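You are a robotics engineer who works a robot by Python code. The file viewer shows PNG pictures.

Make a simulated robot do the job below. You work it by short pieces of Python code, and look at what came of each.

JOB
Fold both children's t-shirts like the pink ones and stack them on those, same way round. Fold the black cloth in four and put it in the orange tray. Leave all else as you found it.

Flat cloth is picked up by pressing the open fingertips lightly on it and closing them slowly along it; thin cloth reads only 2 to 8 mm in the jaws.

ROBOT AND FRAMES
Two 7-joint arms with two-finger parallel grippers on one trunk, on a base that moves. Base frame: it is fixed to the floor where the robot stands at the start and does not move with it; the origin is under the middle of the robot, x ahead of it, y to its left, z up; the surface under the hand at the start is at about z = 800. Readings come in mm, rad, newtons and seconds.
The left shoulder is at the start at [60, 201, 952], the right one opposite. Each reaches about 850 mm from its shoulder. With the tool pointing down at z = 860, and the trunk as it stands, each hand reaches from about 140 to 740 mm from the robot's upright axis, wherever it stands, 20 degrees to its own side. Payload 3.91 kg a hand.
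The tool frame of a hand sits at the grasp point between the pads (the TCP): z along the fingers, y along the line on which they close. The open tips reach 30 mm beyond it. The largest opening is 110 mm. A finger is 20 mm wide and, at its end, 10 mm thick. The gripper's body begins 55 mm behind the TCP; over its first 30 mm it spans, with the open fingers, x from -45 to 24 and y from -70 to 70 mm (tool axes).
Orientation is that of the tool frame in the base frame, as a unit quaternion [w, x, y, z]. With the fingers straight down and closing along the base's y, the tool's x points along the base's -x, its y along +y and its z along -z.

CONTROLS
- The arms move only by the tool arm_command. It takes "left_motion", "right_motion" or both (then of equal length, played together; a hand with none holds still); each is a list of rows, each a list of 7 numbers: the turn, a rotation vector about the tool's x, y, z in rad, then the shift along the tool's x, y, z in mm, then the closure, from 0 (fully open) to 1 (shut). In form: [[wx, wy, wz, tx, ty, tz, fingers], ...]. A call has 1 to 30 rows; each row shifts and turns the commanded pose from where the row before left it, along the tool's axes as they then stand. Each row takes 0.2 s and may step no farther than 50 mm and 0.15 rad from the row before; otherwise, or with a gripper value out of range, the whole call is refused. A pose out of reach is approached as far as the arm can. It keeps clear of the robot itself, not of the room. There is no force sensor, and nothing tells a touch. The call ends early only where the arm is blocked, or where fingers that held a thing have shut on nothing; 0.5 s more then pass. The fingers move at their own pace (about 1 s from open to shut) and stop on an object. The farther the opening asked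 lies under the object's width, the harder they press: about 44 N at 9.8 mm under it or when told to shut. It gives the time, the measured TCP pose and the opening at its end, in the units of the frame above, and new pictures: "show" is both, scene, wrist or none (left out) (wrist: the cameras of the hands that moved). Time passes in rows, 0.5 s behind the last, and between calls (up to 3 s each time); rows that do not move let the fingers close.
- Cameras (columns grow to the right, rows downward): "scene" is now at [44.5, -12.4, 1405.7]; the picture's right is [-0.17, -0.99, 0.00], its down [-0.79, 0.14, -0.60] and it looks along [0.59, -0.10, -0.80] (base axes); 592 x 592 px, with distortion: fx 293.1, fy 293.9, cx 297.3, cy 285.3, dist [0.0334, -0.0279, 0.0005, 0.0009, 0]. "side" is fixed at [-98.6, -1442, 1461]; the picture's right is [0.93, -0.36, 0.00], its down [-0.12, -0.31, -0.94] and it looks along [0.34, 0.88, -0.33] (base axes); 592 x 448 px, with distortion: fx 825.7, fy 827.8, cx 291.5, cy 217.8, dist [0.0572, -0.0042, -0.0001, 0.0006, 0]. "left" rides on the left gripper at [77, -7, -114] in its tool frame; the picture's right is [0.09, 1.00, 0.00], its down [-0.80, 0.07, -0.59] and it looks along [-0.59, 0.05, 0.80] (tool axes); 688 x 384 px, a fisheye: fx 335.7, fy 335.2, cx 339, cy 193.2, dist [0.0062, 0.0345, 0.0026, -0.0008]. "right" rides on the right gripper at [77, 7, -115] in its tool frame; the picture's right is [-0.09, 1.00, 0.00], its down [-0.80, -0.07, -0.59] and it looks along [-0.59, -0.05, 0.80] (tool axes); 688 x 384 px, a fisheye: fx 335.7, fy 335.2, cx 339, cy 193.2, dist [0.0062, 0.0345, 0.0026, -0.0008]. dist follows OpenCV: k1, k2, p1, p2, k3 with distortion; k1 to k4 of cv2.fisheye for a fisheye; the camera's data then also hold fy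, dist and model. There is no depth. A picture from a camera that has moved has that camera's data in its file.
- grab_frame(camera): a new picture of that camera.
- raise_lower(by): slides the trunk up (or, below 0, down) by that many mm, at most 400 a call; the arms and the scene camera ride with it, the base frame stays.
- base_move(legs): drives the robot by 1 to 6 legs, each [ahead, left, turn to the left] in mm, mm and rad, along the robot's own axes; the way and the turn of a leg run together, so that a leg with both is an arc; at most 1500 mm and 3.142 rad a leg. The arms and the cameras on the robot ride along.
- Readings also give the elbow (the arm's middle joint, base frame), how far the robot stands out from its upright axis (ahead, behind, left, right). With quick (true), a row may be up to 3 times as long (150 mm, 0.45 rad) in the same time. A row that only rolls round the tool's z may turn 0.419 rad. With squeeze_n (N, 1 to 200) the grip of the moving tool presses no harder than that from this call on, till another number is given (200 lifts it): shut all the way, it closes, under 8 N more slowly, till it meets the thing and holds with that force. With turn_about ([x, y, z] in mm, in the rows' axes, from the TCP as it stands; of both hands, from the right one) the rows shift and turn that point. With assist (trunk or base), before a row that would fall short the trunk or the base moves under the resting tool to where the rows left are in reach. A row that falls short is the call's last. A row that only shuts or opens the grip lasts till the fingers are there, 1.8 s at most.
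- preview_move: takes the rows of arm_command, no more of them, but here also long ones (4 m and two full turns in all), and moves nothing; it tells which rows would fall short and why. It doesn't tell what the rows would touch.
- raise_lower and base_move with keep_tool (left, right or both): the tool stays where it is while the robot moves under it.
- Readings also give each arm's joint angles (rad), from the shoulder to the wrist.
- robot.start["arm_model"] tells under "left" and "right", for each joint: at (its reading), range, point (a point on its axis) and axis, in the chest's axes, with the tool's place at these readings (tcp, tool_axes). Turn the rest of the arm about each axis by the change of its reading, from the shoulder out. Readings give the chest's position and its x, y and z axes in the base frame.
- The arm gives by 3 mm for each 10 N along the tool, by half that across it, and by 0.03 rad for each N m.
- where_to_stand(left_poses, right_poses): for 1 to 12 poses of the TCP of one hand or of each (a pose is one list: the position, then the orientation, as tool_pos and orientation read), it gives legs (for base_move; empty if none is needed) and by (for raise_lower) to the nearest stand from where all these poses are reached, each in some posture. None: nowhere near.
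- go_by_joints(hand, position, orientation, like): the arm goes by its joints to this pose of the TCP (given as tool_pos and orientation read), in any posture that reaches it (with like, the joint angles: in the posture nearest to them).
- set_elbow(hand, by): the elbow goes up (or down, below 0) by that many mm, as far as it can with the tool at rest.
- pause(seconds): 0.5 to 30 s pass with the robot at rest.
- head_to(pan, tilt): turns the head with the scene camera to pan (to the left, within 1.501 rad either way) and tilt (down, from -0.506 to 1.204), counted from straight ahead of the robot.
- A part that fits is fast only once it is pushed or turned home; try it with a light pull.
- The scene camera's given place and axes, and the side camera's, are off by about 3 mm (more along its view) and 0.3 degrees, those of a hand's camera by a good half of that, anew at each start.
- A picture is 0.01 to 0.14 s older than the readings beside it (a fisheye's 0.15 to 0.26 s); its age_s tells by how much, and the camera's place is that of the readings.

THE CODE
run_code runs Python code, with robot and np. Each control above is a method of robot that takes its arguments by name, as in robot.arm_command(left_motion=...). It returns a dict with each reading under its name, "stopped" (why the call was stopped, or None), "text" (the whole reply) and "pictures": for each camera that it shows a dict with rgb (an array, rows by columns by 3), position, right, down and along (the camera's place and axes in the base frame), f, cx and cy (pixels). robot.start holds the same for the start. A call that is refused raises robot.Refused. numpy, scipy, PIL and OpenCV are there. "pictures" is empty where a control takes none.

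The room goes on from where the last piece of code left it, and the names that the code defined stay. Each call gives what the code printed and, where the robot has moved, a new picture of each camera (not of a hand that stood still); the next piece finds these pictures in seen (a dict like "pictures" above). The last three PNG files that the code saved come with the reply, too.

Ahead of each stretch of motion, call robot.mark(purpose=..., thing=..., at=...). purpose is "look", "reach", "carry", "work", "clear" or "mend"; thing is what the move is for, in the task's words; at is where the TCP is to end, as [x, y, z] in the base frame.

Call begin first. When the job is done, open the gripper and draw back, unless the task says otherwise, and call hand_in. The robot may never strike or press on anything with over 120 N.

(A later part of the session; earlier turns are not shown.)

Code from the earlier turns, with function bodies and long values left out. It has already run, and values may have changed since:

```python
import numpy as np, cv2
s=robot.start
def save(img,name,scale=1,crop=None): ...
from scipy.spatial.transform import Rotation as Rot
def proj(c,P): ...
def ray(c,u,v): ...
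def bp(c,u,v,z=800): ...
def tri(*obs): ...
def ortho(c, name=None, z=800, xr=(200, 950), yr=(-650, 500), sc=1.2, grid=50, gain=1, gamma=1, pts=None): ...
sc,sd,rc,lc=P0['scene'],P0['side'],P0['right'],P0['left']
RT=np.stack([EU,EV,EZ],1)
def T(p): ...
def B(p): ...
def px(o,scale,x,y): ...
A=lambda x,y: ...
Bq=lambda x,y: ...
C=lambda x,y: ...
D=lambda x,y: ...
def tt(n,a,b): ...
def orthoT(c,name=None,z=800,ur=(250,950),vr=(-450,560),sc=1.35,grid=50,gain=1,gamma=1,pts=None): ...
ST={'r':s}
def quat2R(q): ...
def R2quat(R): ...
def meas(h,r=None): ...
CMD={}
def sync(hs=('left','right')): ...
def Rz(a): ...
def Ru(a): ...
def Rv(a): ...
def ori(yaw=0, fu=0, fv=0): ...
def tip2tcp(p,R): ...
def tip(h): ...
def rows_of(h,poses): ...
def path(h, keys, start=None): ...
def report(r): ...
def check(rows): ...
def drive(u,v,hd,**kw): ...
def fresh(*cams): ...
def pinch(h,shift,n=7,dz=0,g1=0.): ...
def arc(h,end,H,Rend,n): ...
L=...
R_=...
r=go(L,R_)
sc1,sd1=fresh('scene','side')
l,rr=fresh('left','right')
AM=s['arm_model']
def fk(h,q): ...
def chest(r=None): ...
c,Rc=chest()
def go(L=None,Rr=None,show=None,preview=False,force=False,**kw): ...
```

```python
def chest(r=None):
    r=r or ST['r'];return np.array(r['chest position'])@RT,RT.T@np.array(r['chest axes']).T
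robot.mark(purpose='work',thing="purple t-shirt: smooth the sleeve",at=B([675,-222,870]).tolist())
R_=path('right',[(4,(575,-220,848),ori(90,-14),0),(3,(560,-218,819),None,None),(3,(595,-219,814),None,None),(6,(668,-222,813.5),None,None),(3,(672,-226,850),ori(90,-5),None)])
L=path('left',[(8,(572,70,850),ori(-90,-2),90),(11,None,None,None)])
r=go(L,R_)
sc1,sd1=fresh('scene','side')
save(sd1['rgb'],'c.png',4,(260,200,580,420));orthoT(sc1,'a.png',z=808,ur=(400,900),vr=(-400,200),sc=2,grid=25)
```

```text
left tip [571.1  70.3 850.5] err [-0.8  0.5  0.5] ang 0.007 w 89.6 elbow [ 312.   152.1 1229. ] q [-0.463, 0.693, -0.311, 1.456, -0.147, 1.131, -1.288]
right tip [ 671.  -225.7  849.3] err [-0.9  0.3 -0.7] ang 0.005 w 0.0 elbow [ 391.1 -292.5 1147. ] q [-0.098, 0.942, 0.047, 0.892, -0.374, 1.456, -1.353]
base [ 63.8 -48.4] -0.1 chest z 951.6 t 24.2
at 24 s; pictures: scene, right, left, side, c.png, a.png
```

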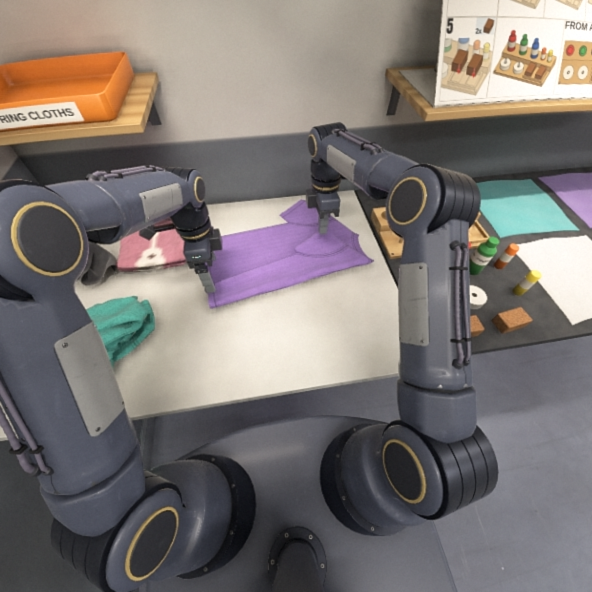

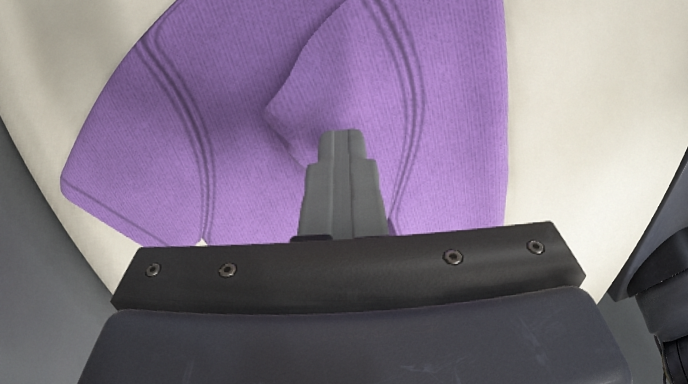

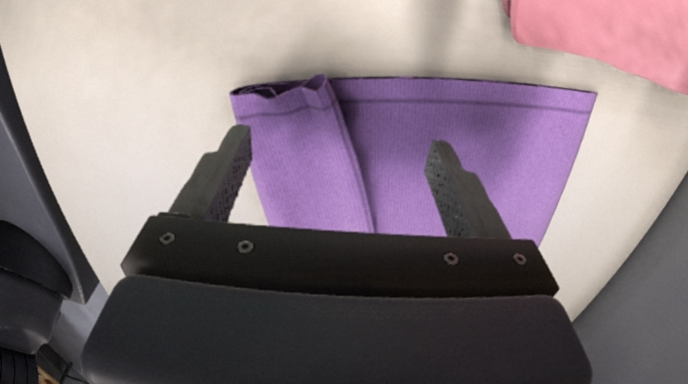

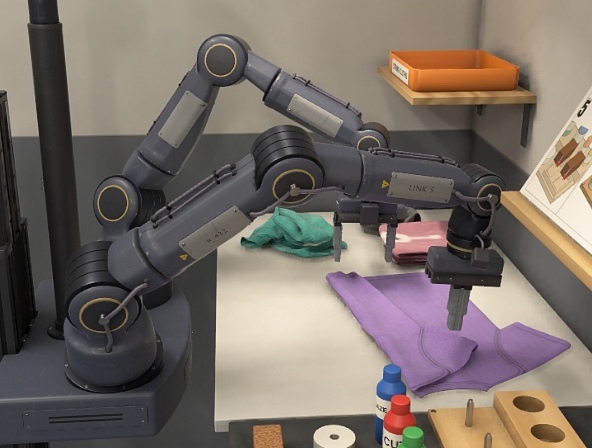

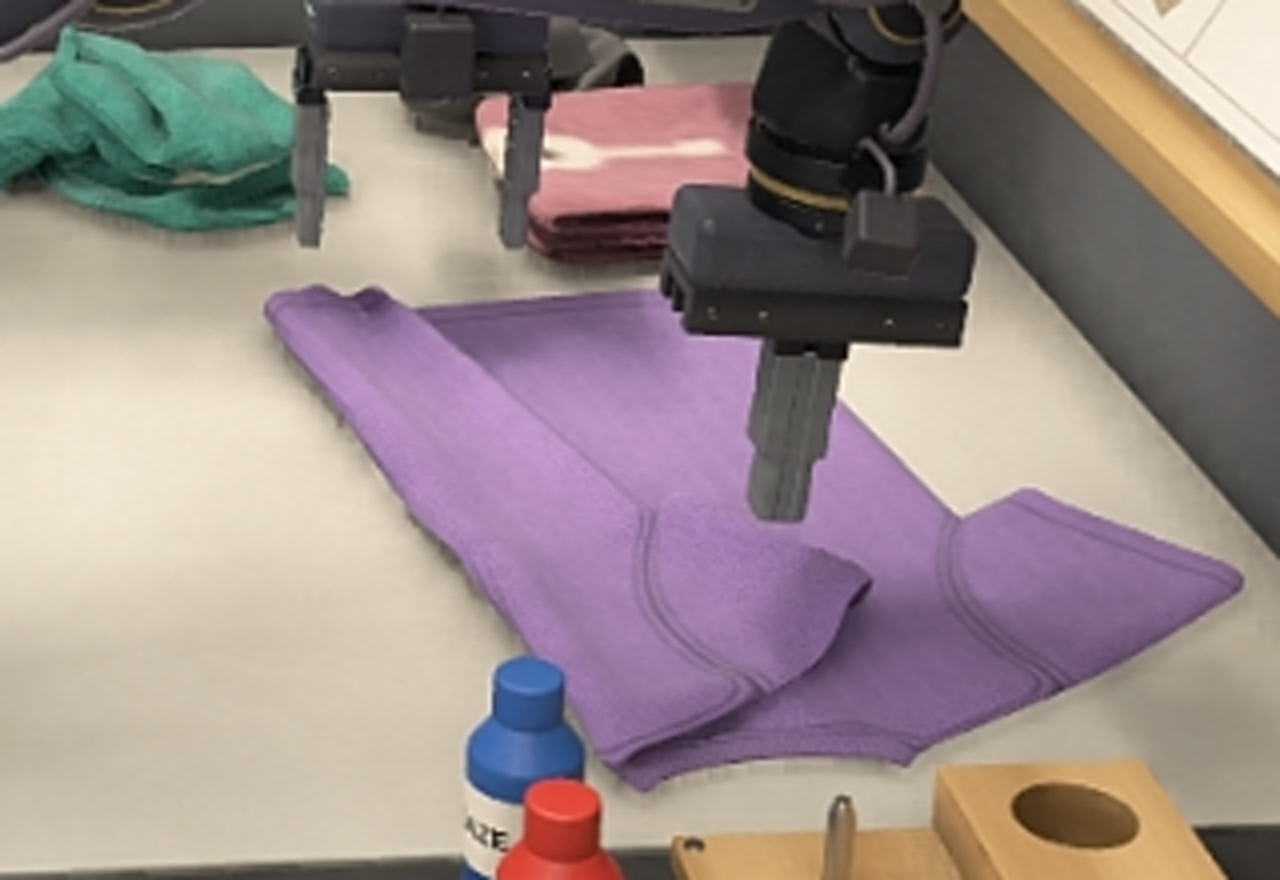

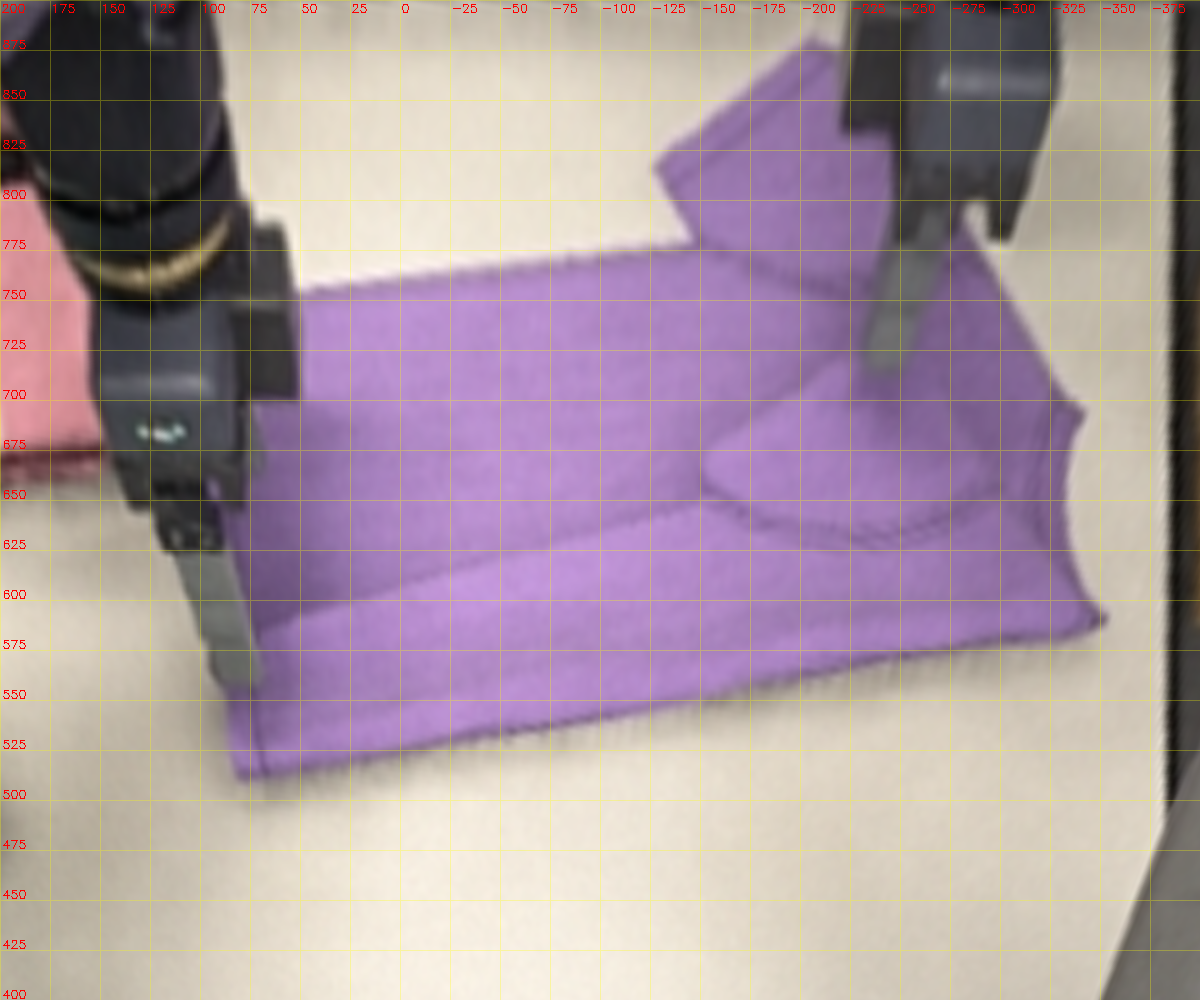

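```python
l,rr=fresh('left','right')
save(rr['rgb'],'a.png',5,(220,0,460,230));save(sd1['rgb'],'b.png',10,(400,310,500,400))
orthoT(l,'c.png',z=808,ur=(480,780),vr=(-60,160),sc=4,grid=10)
print(T(tri((rr,264,113),(sd1,477.5,345))[0]),tri((rr,264,113),(sd1,477.5,345))[1])
```

```text
[ 710.4 -235.5  818.9] [1.5, 1.5]
at 24 s; pictures: a.png, b.png, c.png
```

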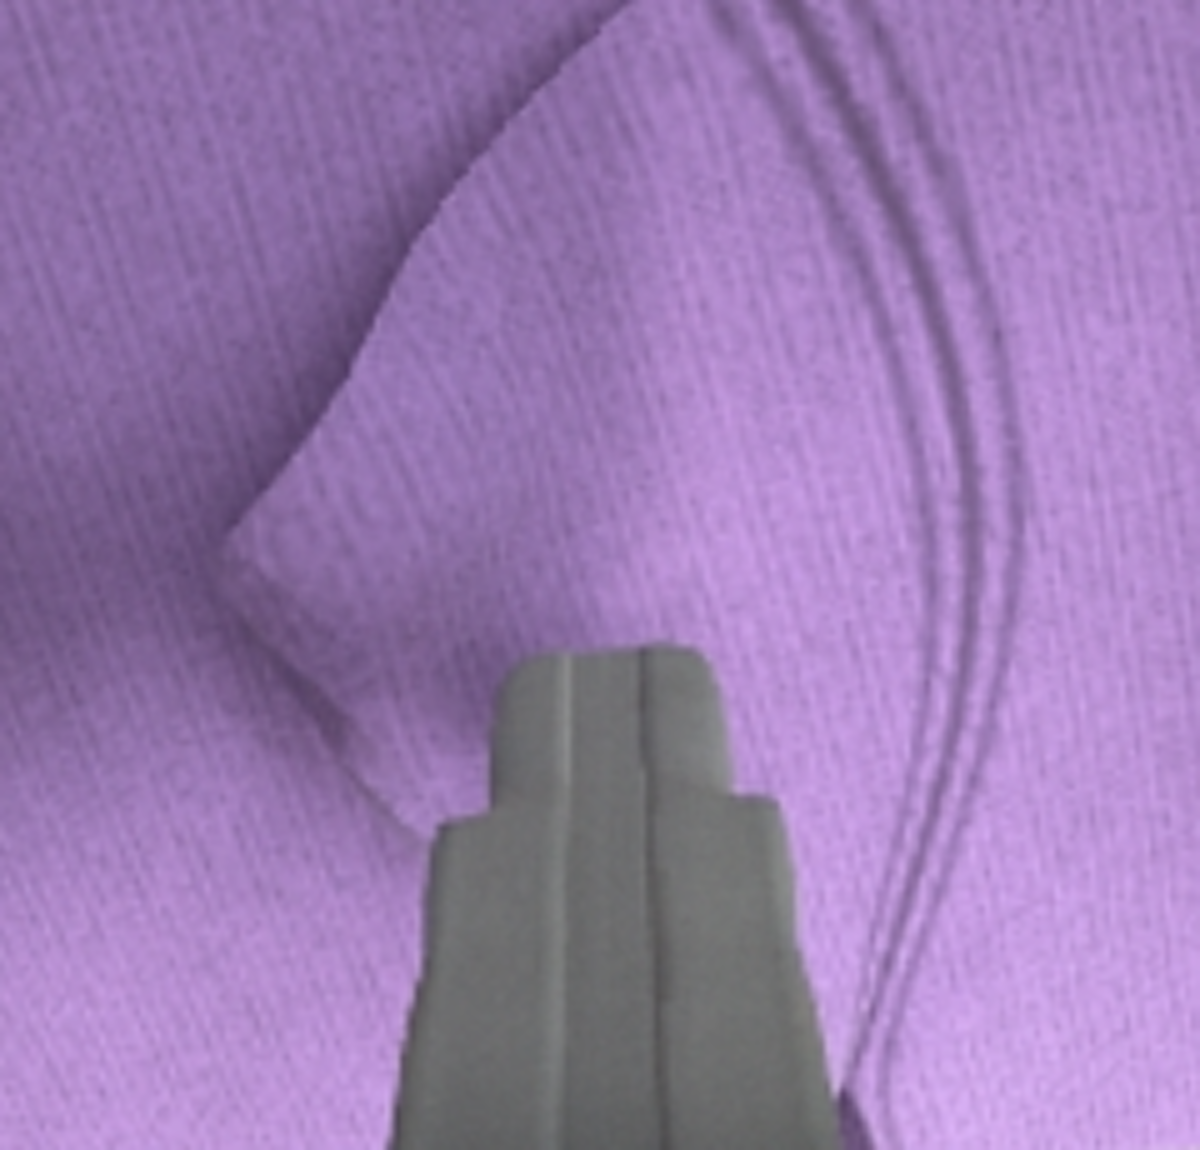

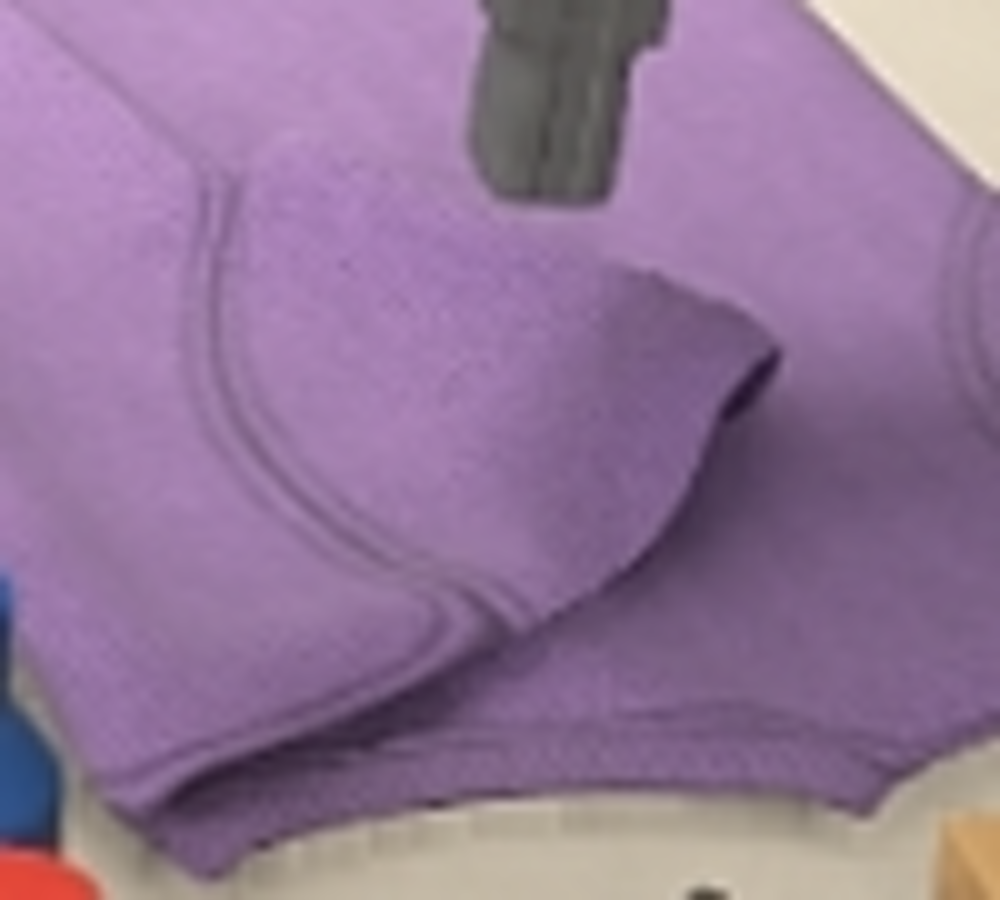

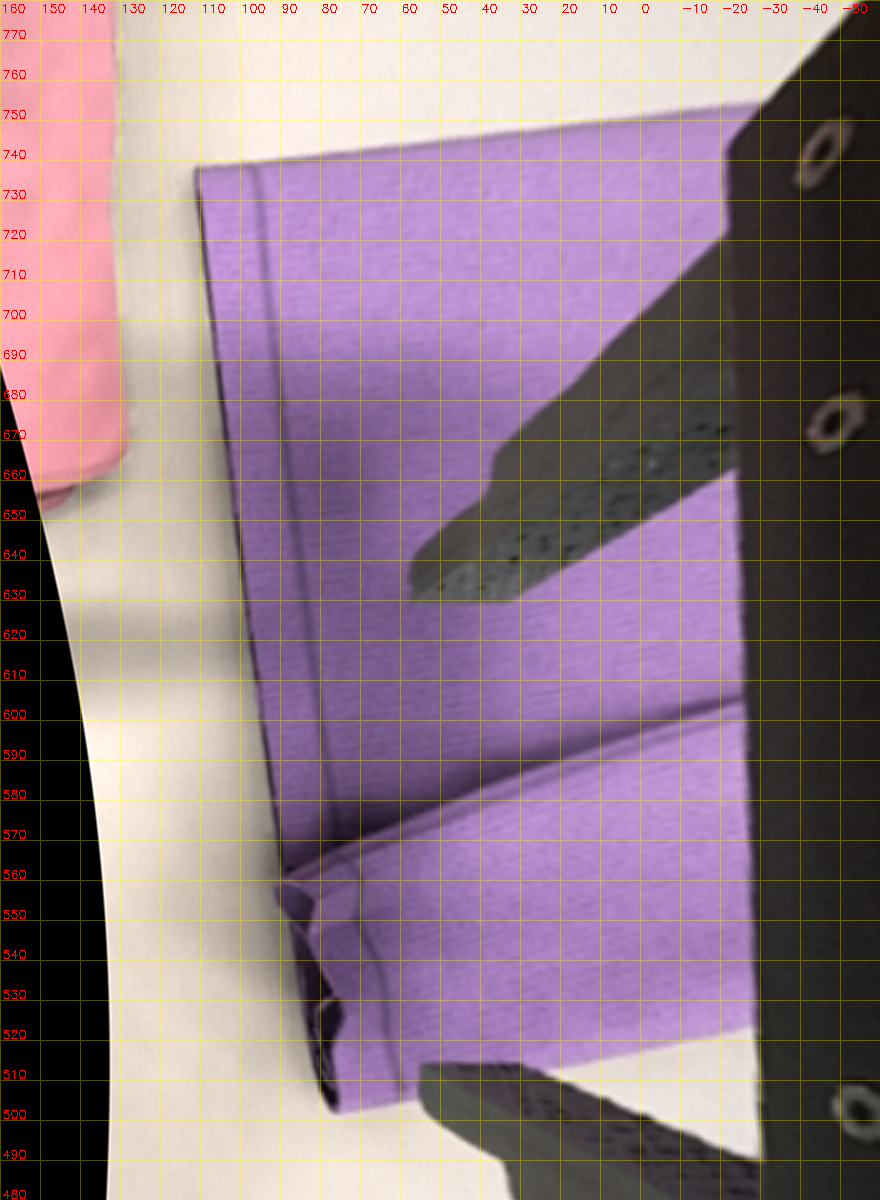

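```python
def pinch(h,shift,n=6,dz=0,g1=0.):
    p,R,g=CMD[h];out=[];shift=np.asarray(shift,float)
    for i in range(1,n+3):
        a=min(i/n,1);b=np.clip((i-0.2)/(n-0.5),0,1)
        out.append((p+shift*b+np.array([0,0,dz*b]),R,g+(g1-g)*a))
    return out
robot.mark(purpose='mend',thing="purple t-shirt: take the near flap again",at=B([556,68,838]).tolist())
L=path('left',[(4,(556,68,832),ori(-80,0),34),(4,(556,68,808),None,None)])
R_=path('right',[(4,(701,-230,834),ori(90,0),34),(4,(701,-230,808.5),None,None)])
r=go(L,R_)
l,rr=fresh('left','right')
save(l['rgb'],'a.png',4,(220,40,480,240));save(rr['rgb'],'b.png',4,(220,40,480,240))
```

```text
left tip [555.4  67.8 807.5] err [-0.6  0.  -0.5] ang 0.007 w 34.4 elbow [ 312.3  143.8 1229. ] q [-0.49, 0.707, -0.351, 1.609, -0.138, 0.932, -1.101]
right tip [ 700.7 -229.9  808.2] err [-0.2  0.1 -0.3] ang 0.003 w 34.4 elbow [ 404.7 -292.7 1128. ] q [-0.07, 1.007, 0.038, 0.888, -0.398, 1.3, -1.358]
base [ 63.8 -48.4] -0.1 chest z 951.6 t 26.2
at 26 s; pictures: scene, right, left, side, a.png, b.png
```

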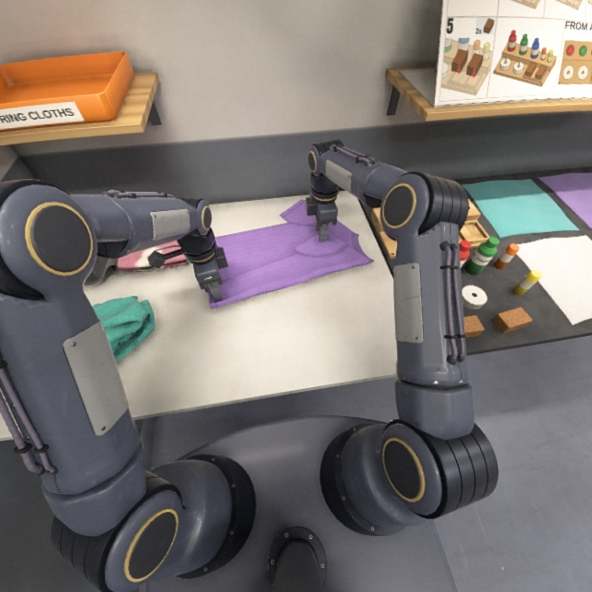

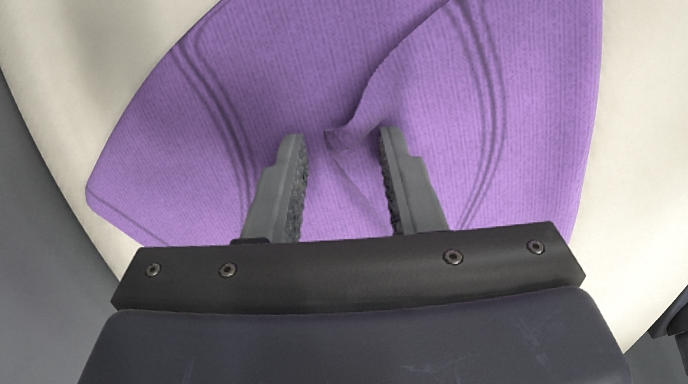

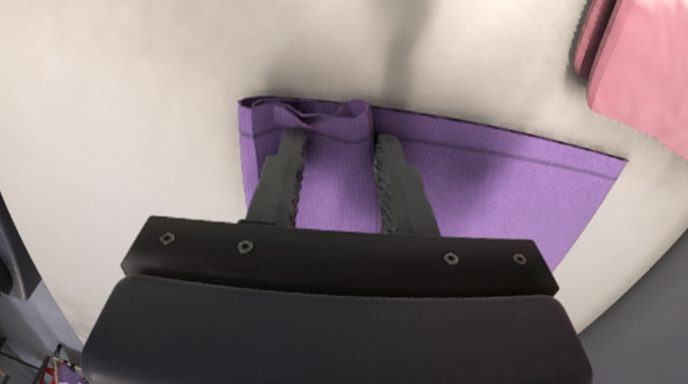

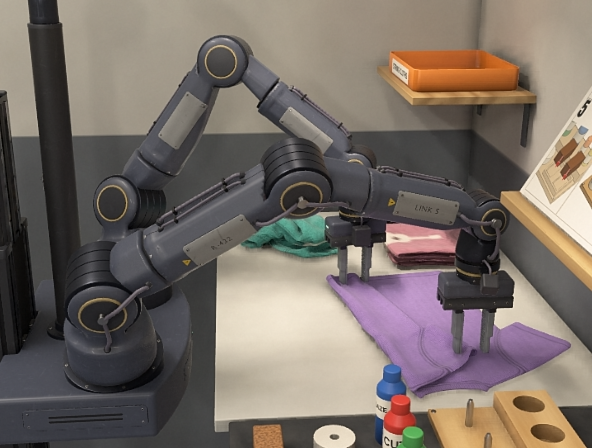

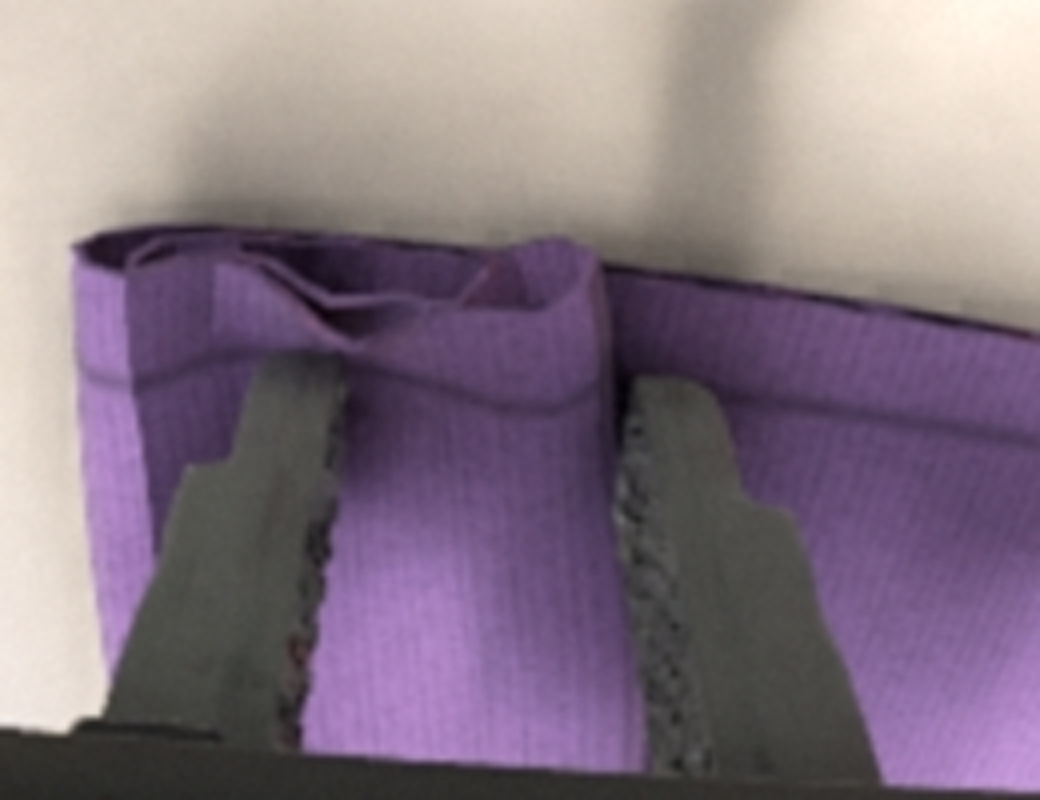

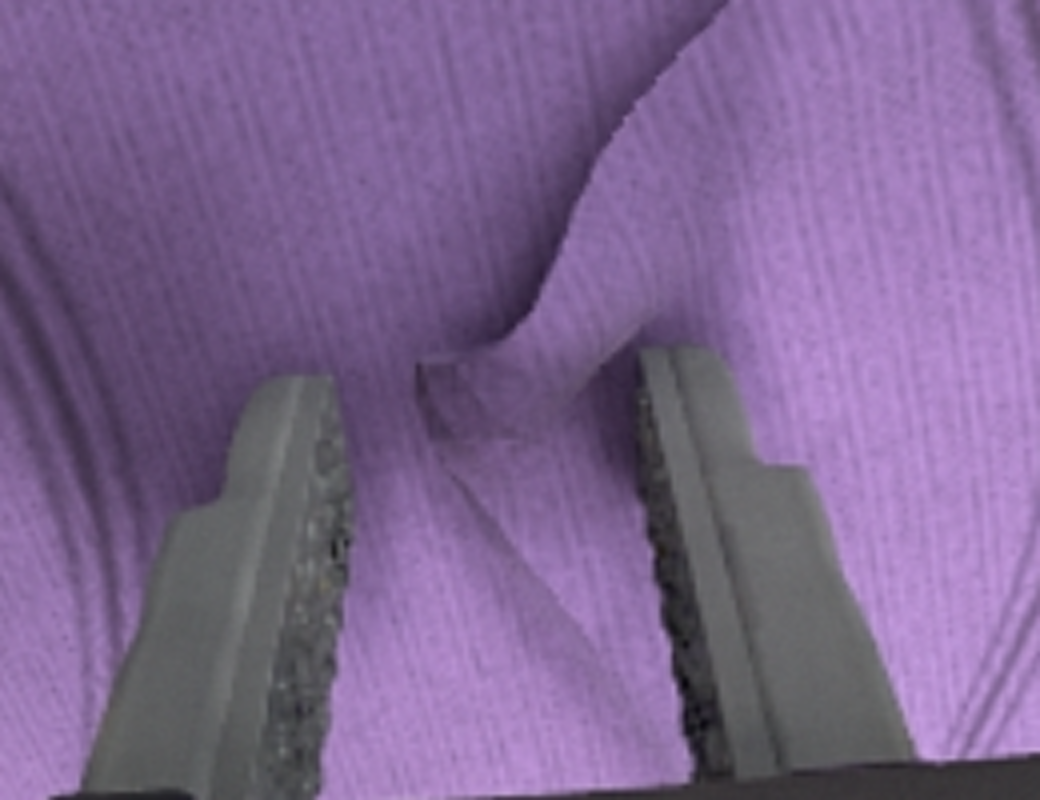

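```python
r=go(pinch('left',Rz(10)@np.array([-14,0,0]),n=5),pinch('right',(-14,0,0),n=5))
L=path('left',[(3,(535,64,825),None,None),(5,(500,60,838),None,None)])
R_=path('right',[(3,(672,-232,850),None,None),(5,(570,-240,905),None,None)])
r=go(L,R_)
l,rr,sd1=fresh('left','right','side')
save(l['rgb'],'a.png',4,(220,40,480,240));save(rr['rgb'],'b.png',4,(220,40,480,240));save(sd1['rgb'],'c.png',4,(260,200,580,420))
```

```text
left tip [541.8  65.5 807.9] err [-0.3  0.1 -0.1] ang 0.006 w 3.2 elbow [ 303.9  140.4 1234. ] q [-0.531, 0.688, -0.38, 1.658, -0.122, 0.913, -1.1]
right tip [ 686.8 -230.1  808.1] err [-0.1 -0.1 -0.4] ang 0.003 w 4.0 elbow [ 395.7 -297.5 1141. ] q [-0.072, 0.96, 0.038, 0.981, -0.4, 1.26, -1.34]
base [ 63.8 -48.4] -0.1 chest z 951.7 t 27.7
left tip [499.9  60.7 837.4] err [ 0.1  0.9 -0.6] ang 0.008 w 3.2 elbow [ 263.3  154.6 1257. ] q [-0.618, 0.555, -0.391, 1.782, -0.159, 0.941, -1.028]
right tip [ 569.2 -240.2  904.4] err [-0.7 -0.3 -0.6] ang 0.006 w 3.6 elbow [ 284.9 -331.7 1235. ] q [-0.126, 0.515, 0.056, 1.45, -0.389, 1.265, -1.258]
base [ 63.8 -48.4] -0.1 chest z 951.6 t 30.1
at 31 s; pictures: scene, right, left, side, a.png, b.png, c.png
```

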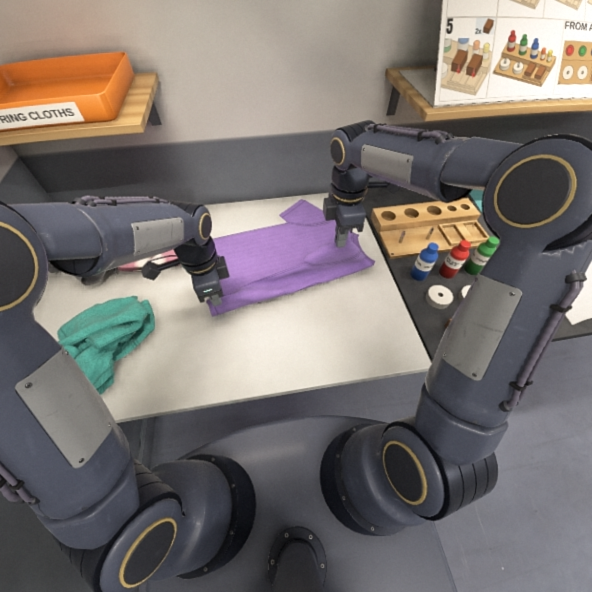

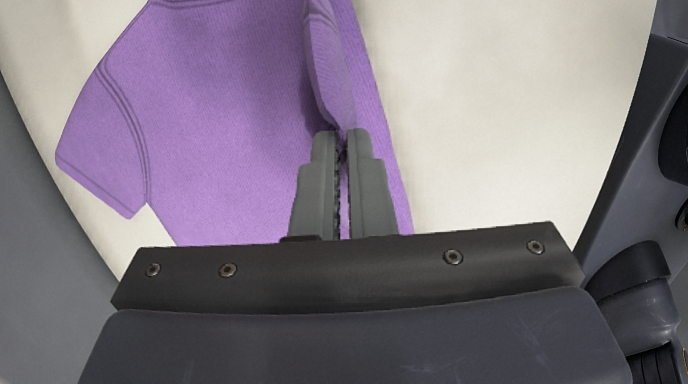

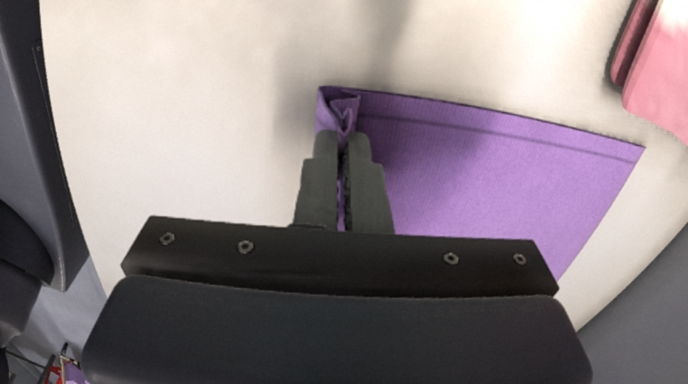

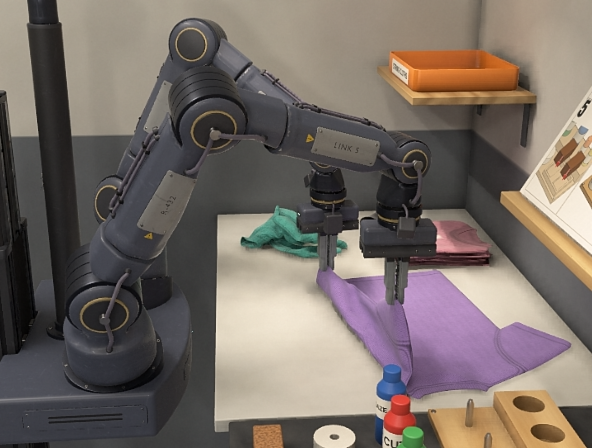

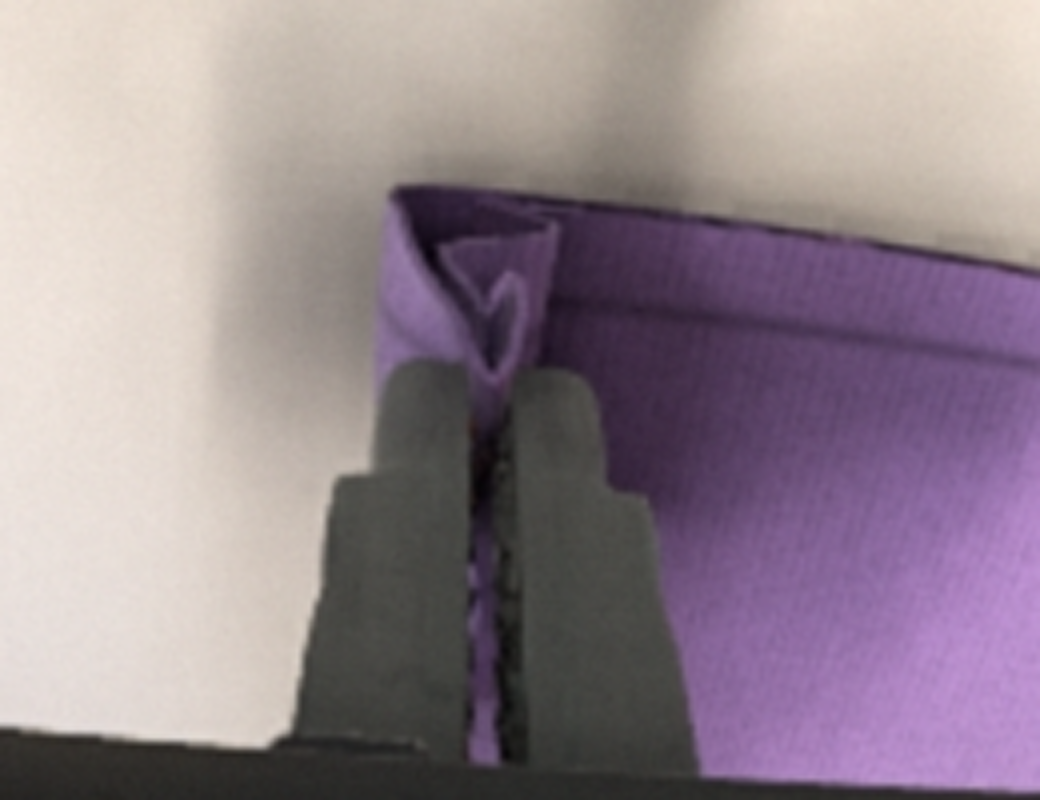

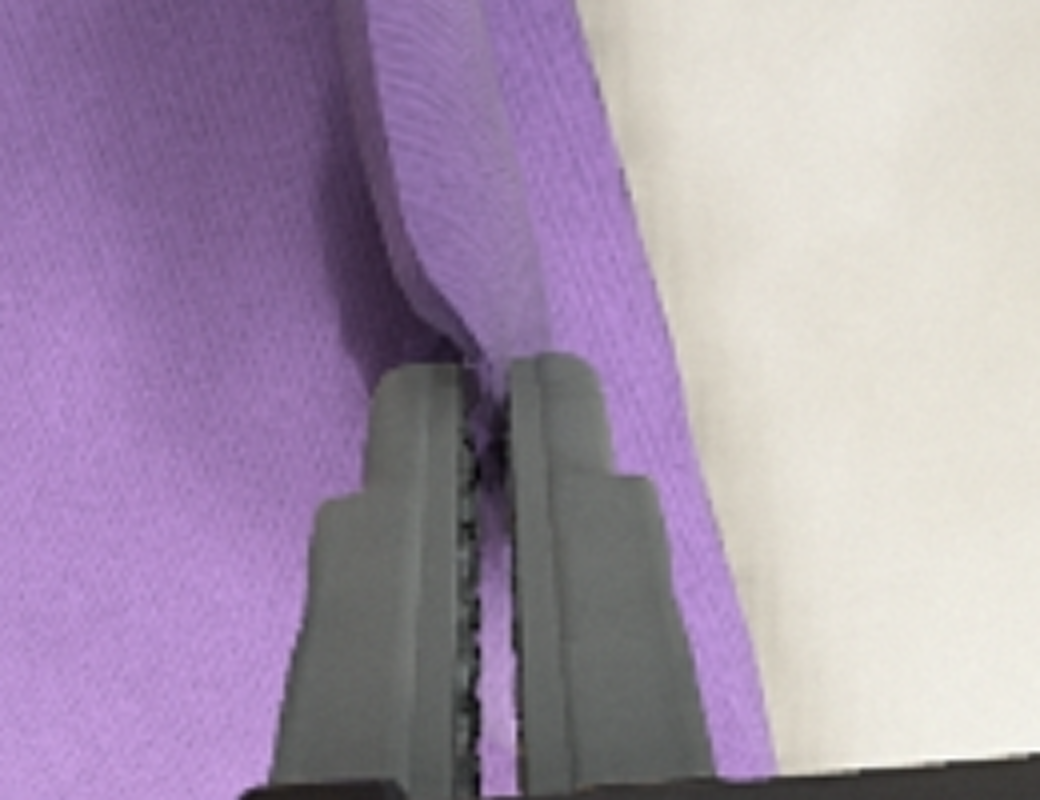

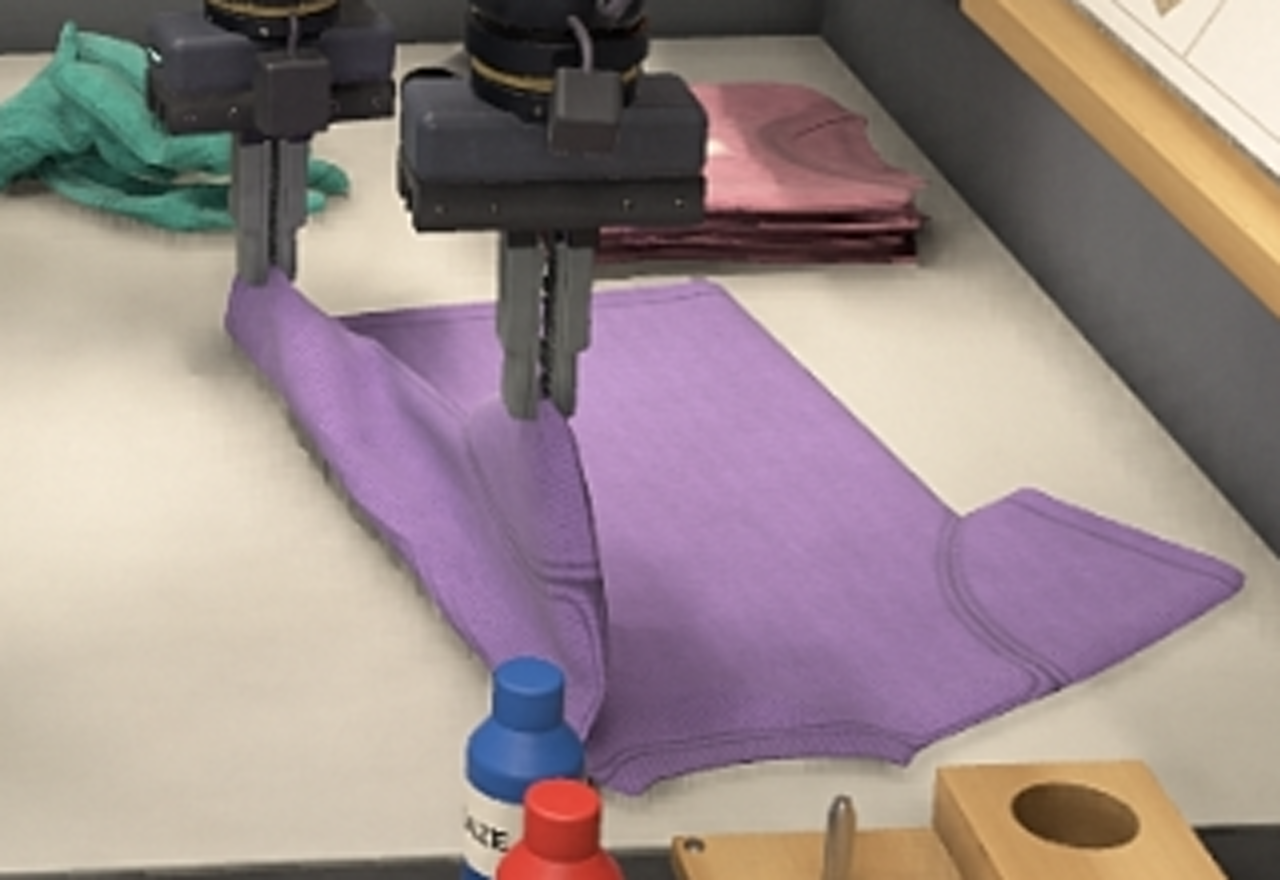

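```python
robot.mark(purpose='mend',thing="purple t-shirt: open the flap and draw the shirt straight",at=B([369,90,848]).tolist())
L=path('left',[(6,(455,60,820),ori(-82,3),None),(12,(369,90,816),ori(-90,5),None)])
R_=path('right',[(6,(455,-250,855),ori(95,3),None),(12,(312,-222,836),ori(90,5),None)])
r=go(L,R_)
sc1,sd1=fresh('scene','side')
save(sd1['rgb'],'c.png',4,(200,200,520,420));orthoT(sc1,'a.png',z=805,ur=(280,800),vr=(-400,200),sc=2,grid=25);orthoT(sd1,'b.png',z=804,ur=(280,800),vr=(-400,200),sc=2,grid=25)
```

```text
left tip [368.1  90.4 816. ] err [-0.7  0.6  0. ] ang 0.011 w 3.2 elbow [ 174.5  213.1 1280. ] q [-0.778, 0.236, -0.44, 2.332, -0.41, 0.677, -0.915]
right tip [ 311.2 -222.   836.1] err [-0.8 -0.   0.1] ang 0.001 w 3.6 elbow [  98.2 -370.3 1267. ] q [-0.218, -0.063, 0.152, 2.489, -0.485, 0.822, -0.862]
base [ 63.8 -48.4] -0.1 chest z 951.7 t 35.0
at 35 s; pictures: scene, right, left, side, c.png, a.png, b.png
```

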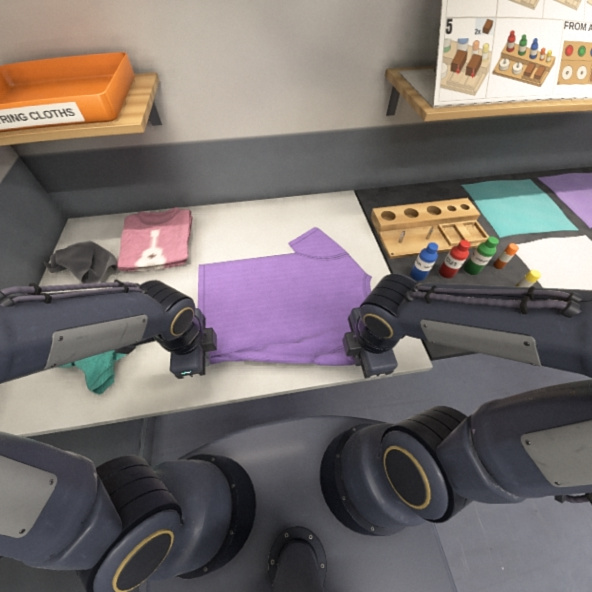

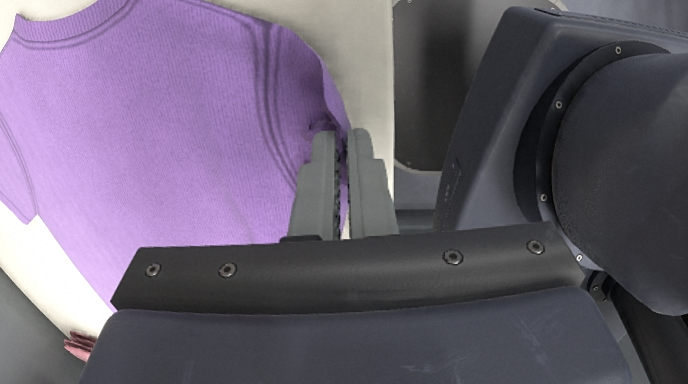

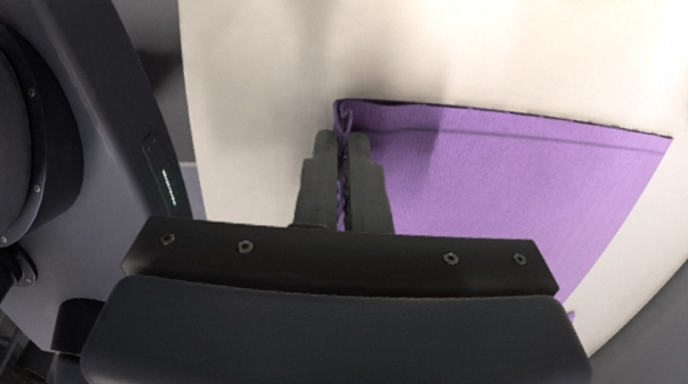

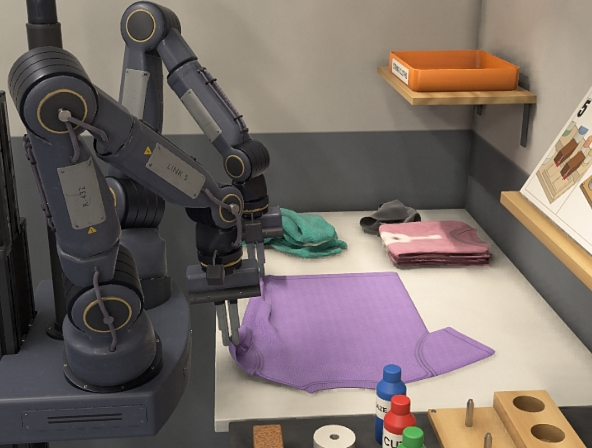

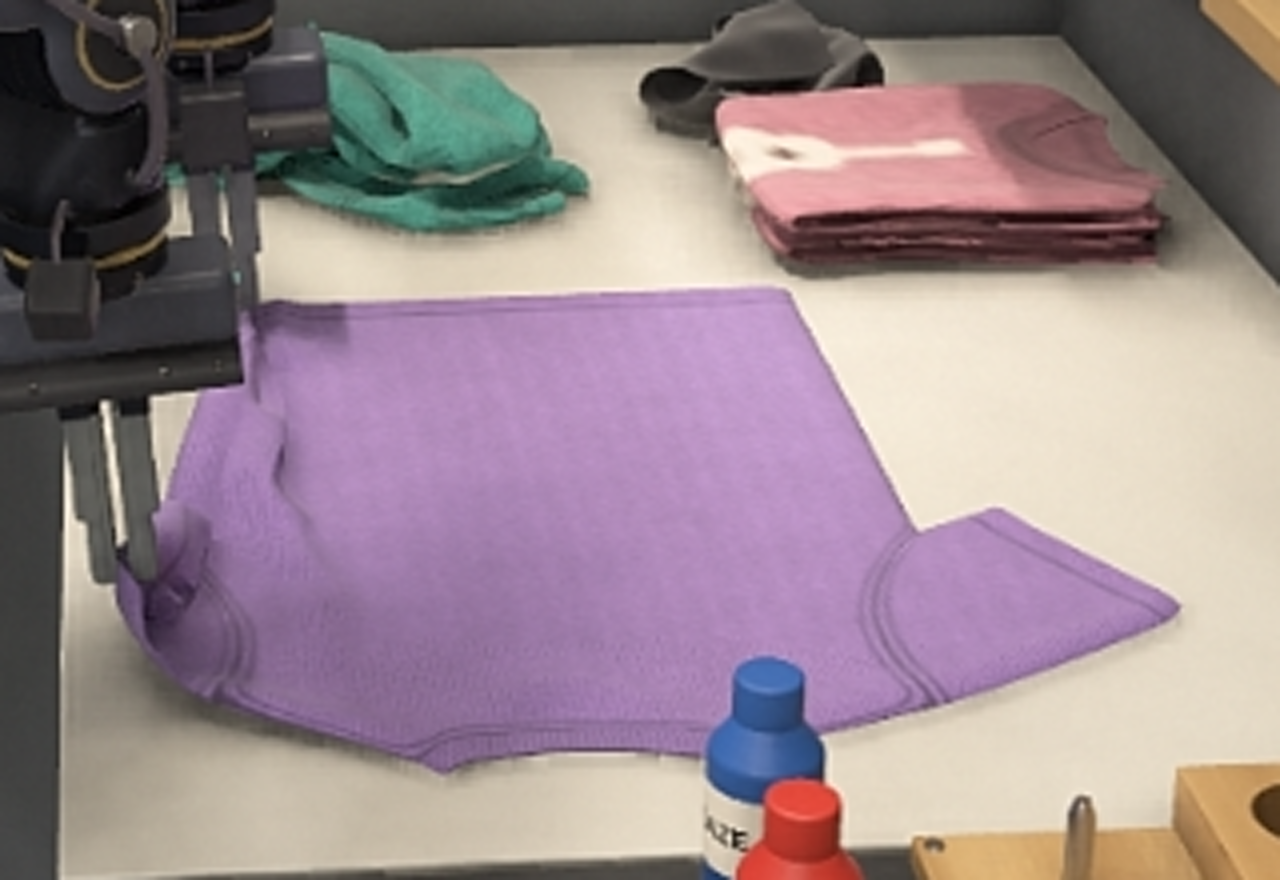

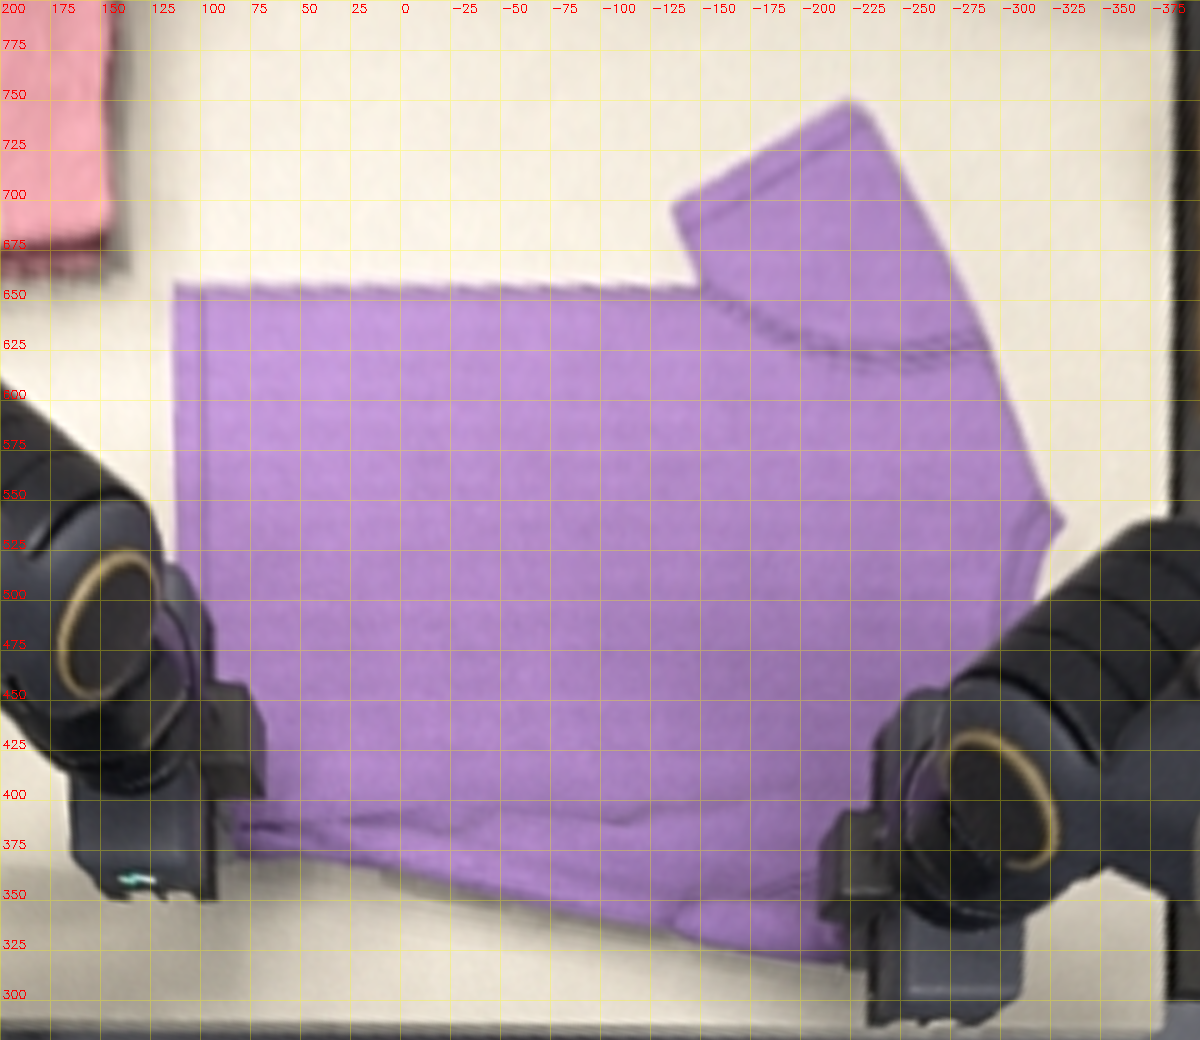

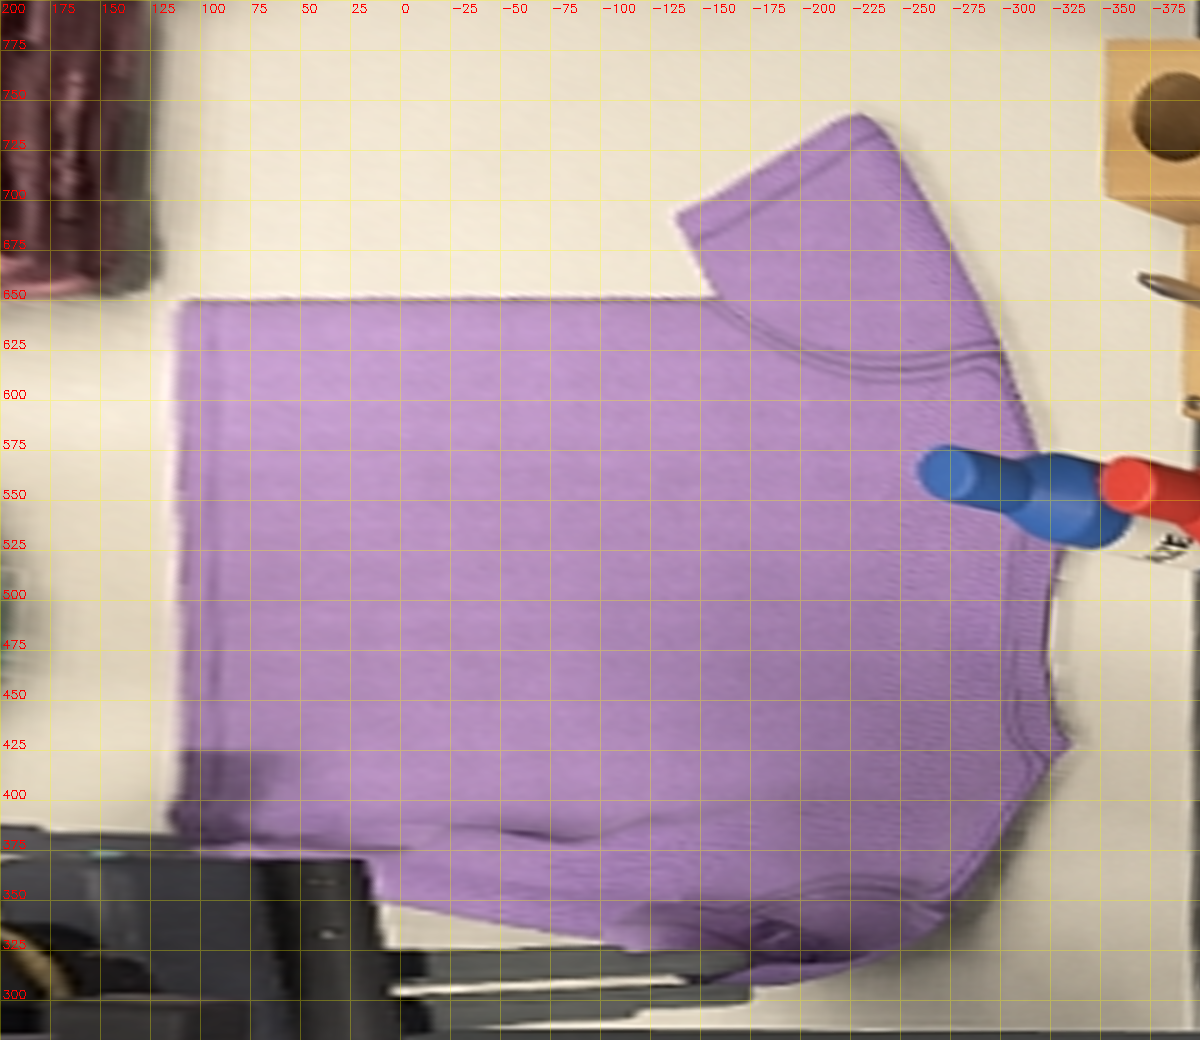

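```python
robot.mark(purpose='work',thing="purple t-shirt: fold the near side in",at=B([440,90,845]).tolist())
L=arc('left',(414,90,826),14,ori(-90,-40),14);R_=arc('right',(468,-222,838),52,ori(90,-38),14)
r=go(L,R_)
sc1,sd1,l,rr=fresh('scene','side','left','right')
save(sd1['rgb'],'c.png',4,(200,200,520,420));orthoT(sc1,'a.png',z=808,ur=(280,800),vr=(-400,200),sc=2,grid=25);orthoT(sd1,'b.png',z=808,ur=(280,800),vr=(-400,200),sc=2,grid=25)
```

```text
left tip [413.9  90.6 826.1] err [-0.1  0.7  0.1] ang 0.007 w 3.2 elbow [ 333.6  145.8 1212. ] q [-0.419, 0.771, -0.36, 1.606, 0.021, 1.538, -1.4]
right tip [ 467.4 -222.5  837.4] err [-0.7 -0.4 -0.5] ang 0.005 w 3.6 elbow [ 356.2 -312.  1184. ] q [-0.091, 0.782, 0.021, 1.408, -0.22, 1.66, -1.278]
base [ 63.8 -48.4] -0.1 chest z 951.5 t 39.0
at 39 s; pictures: scene, right, left, side, c.png, a.png, b.png
```

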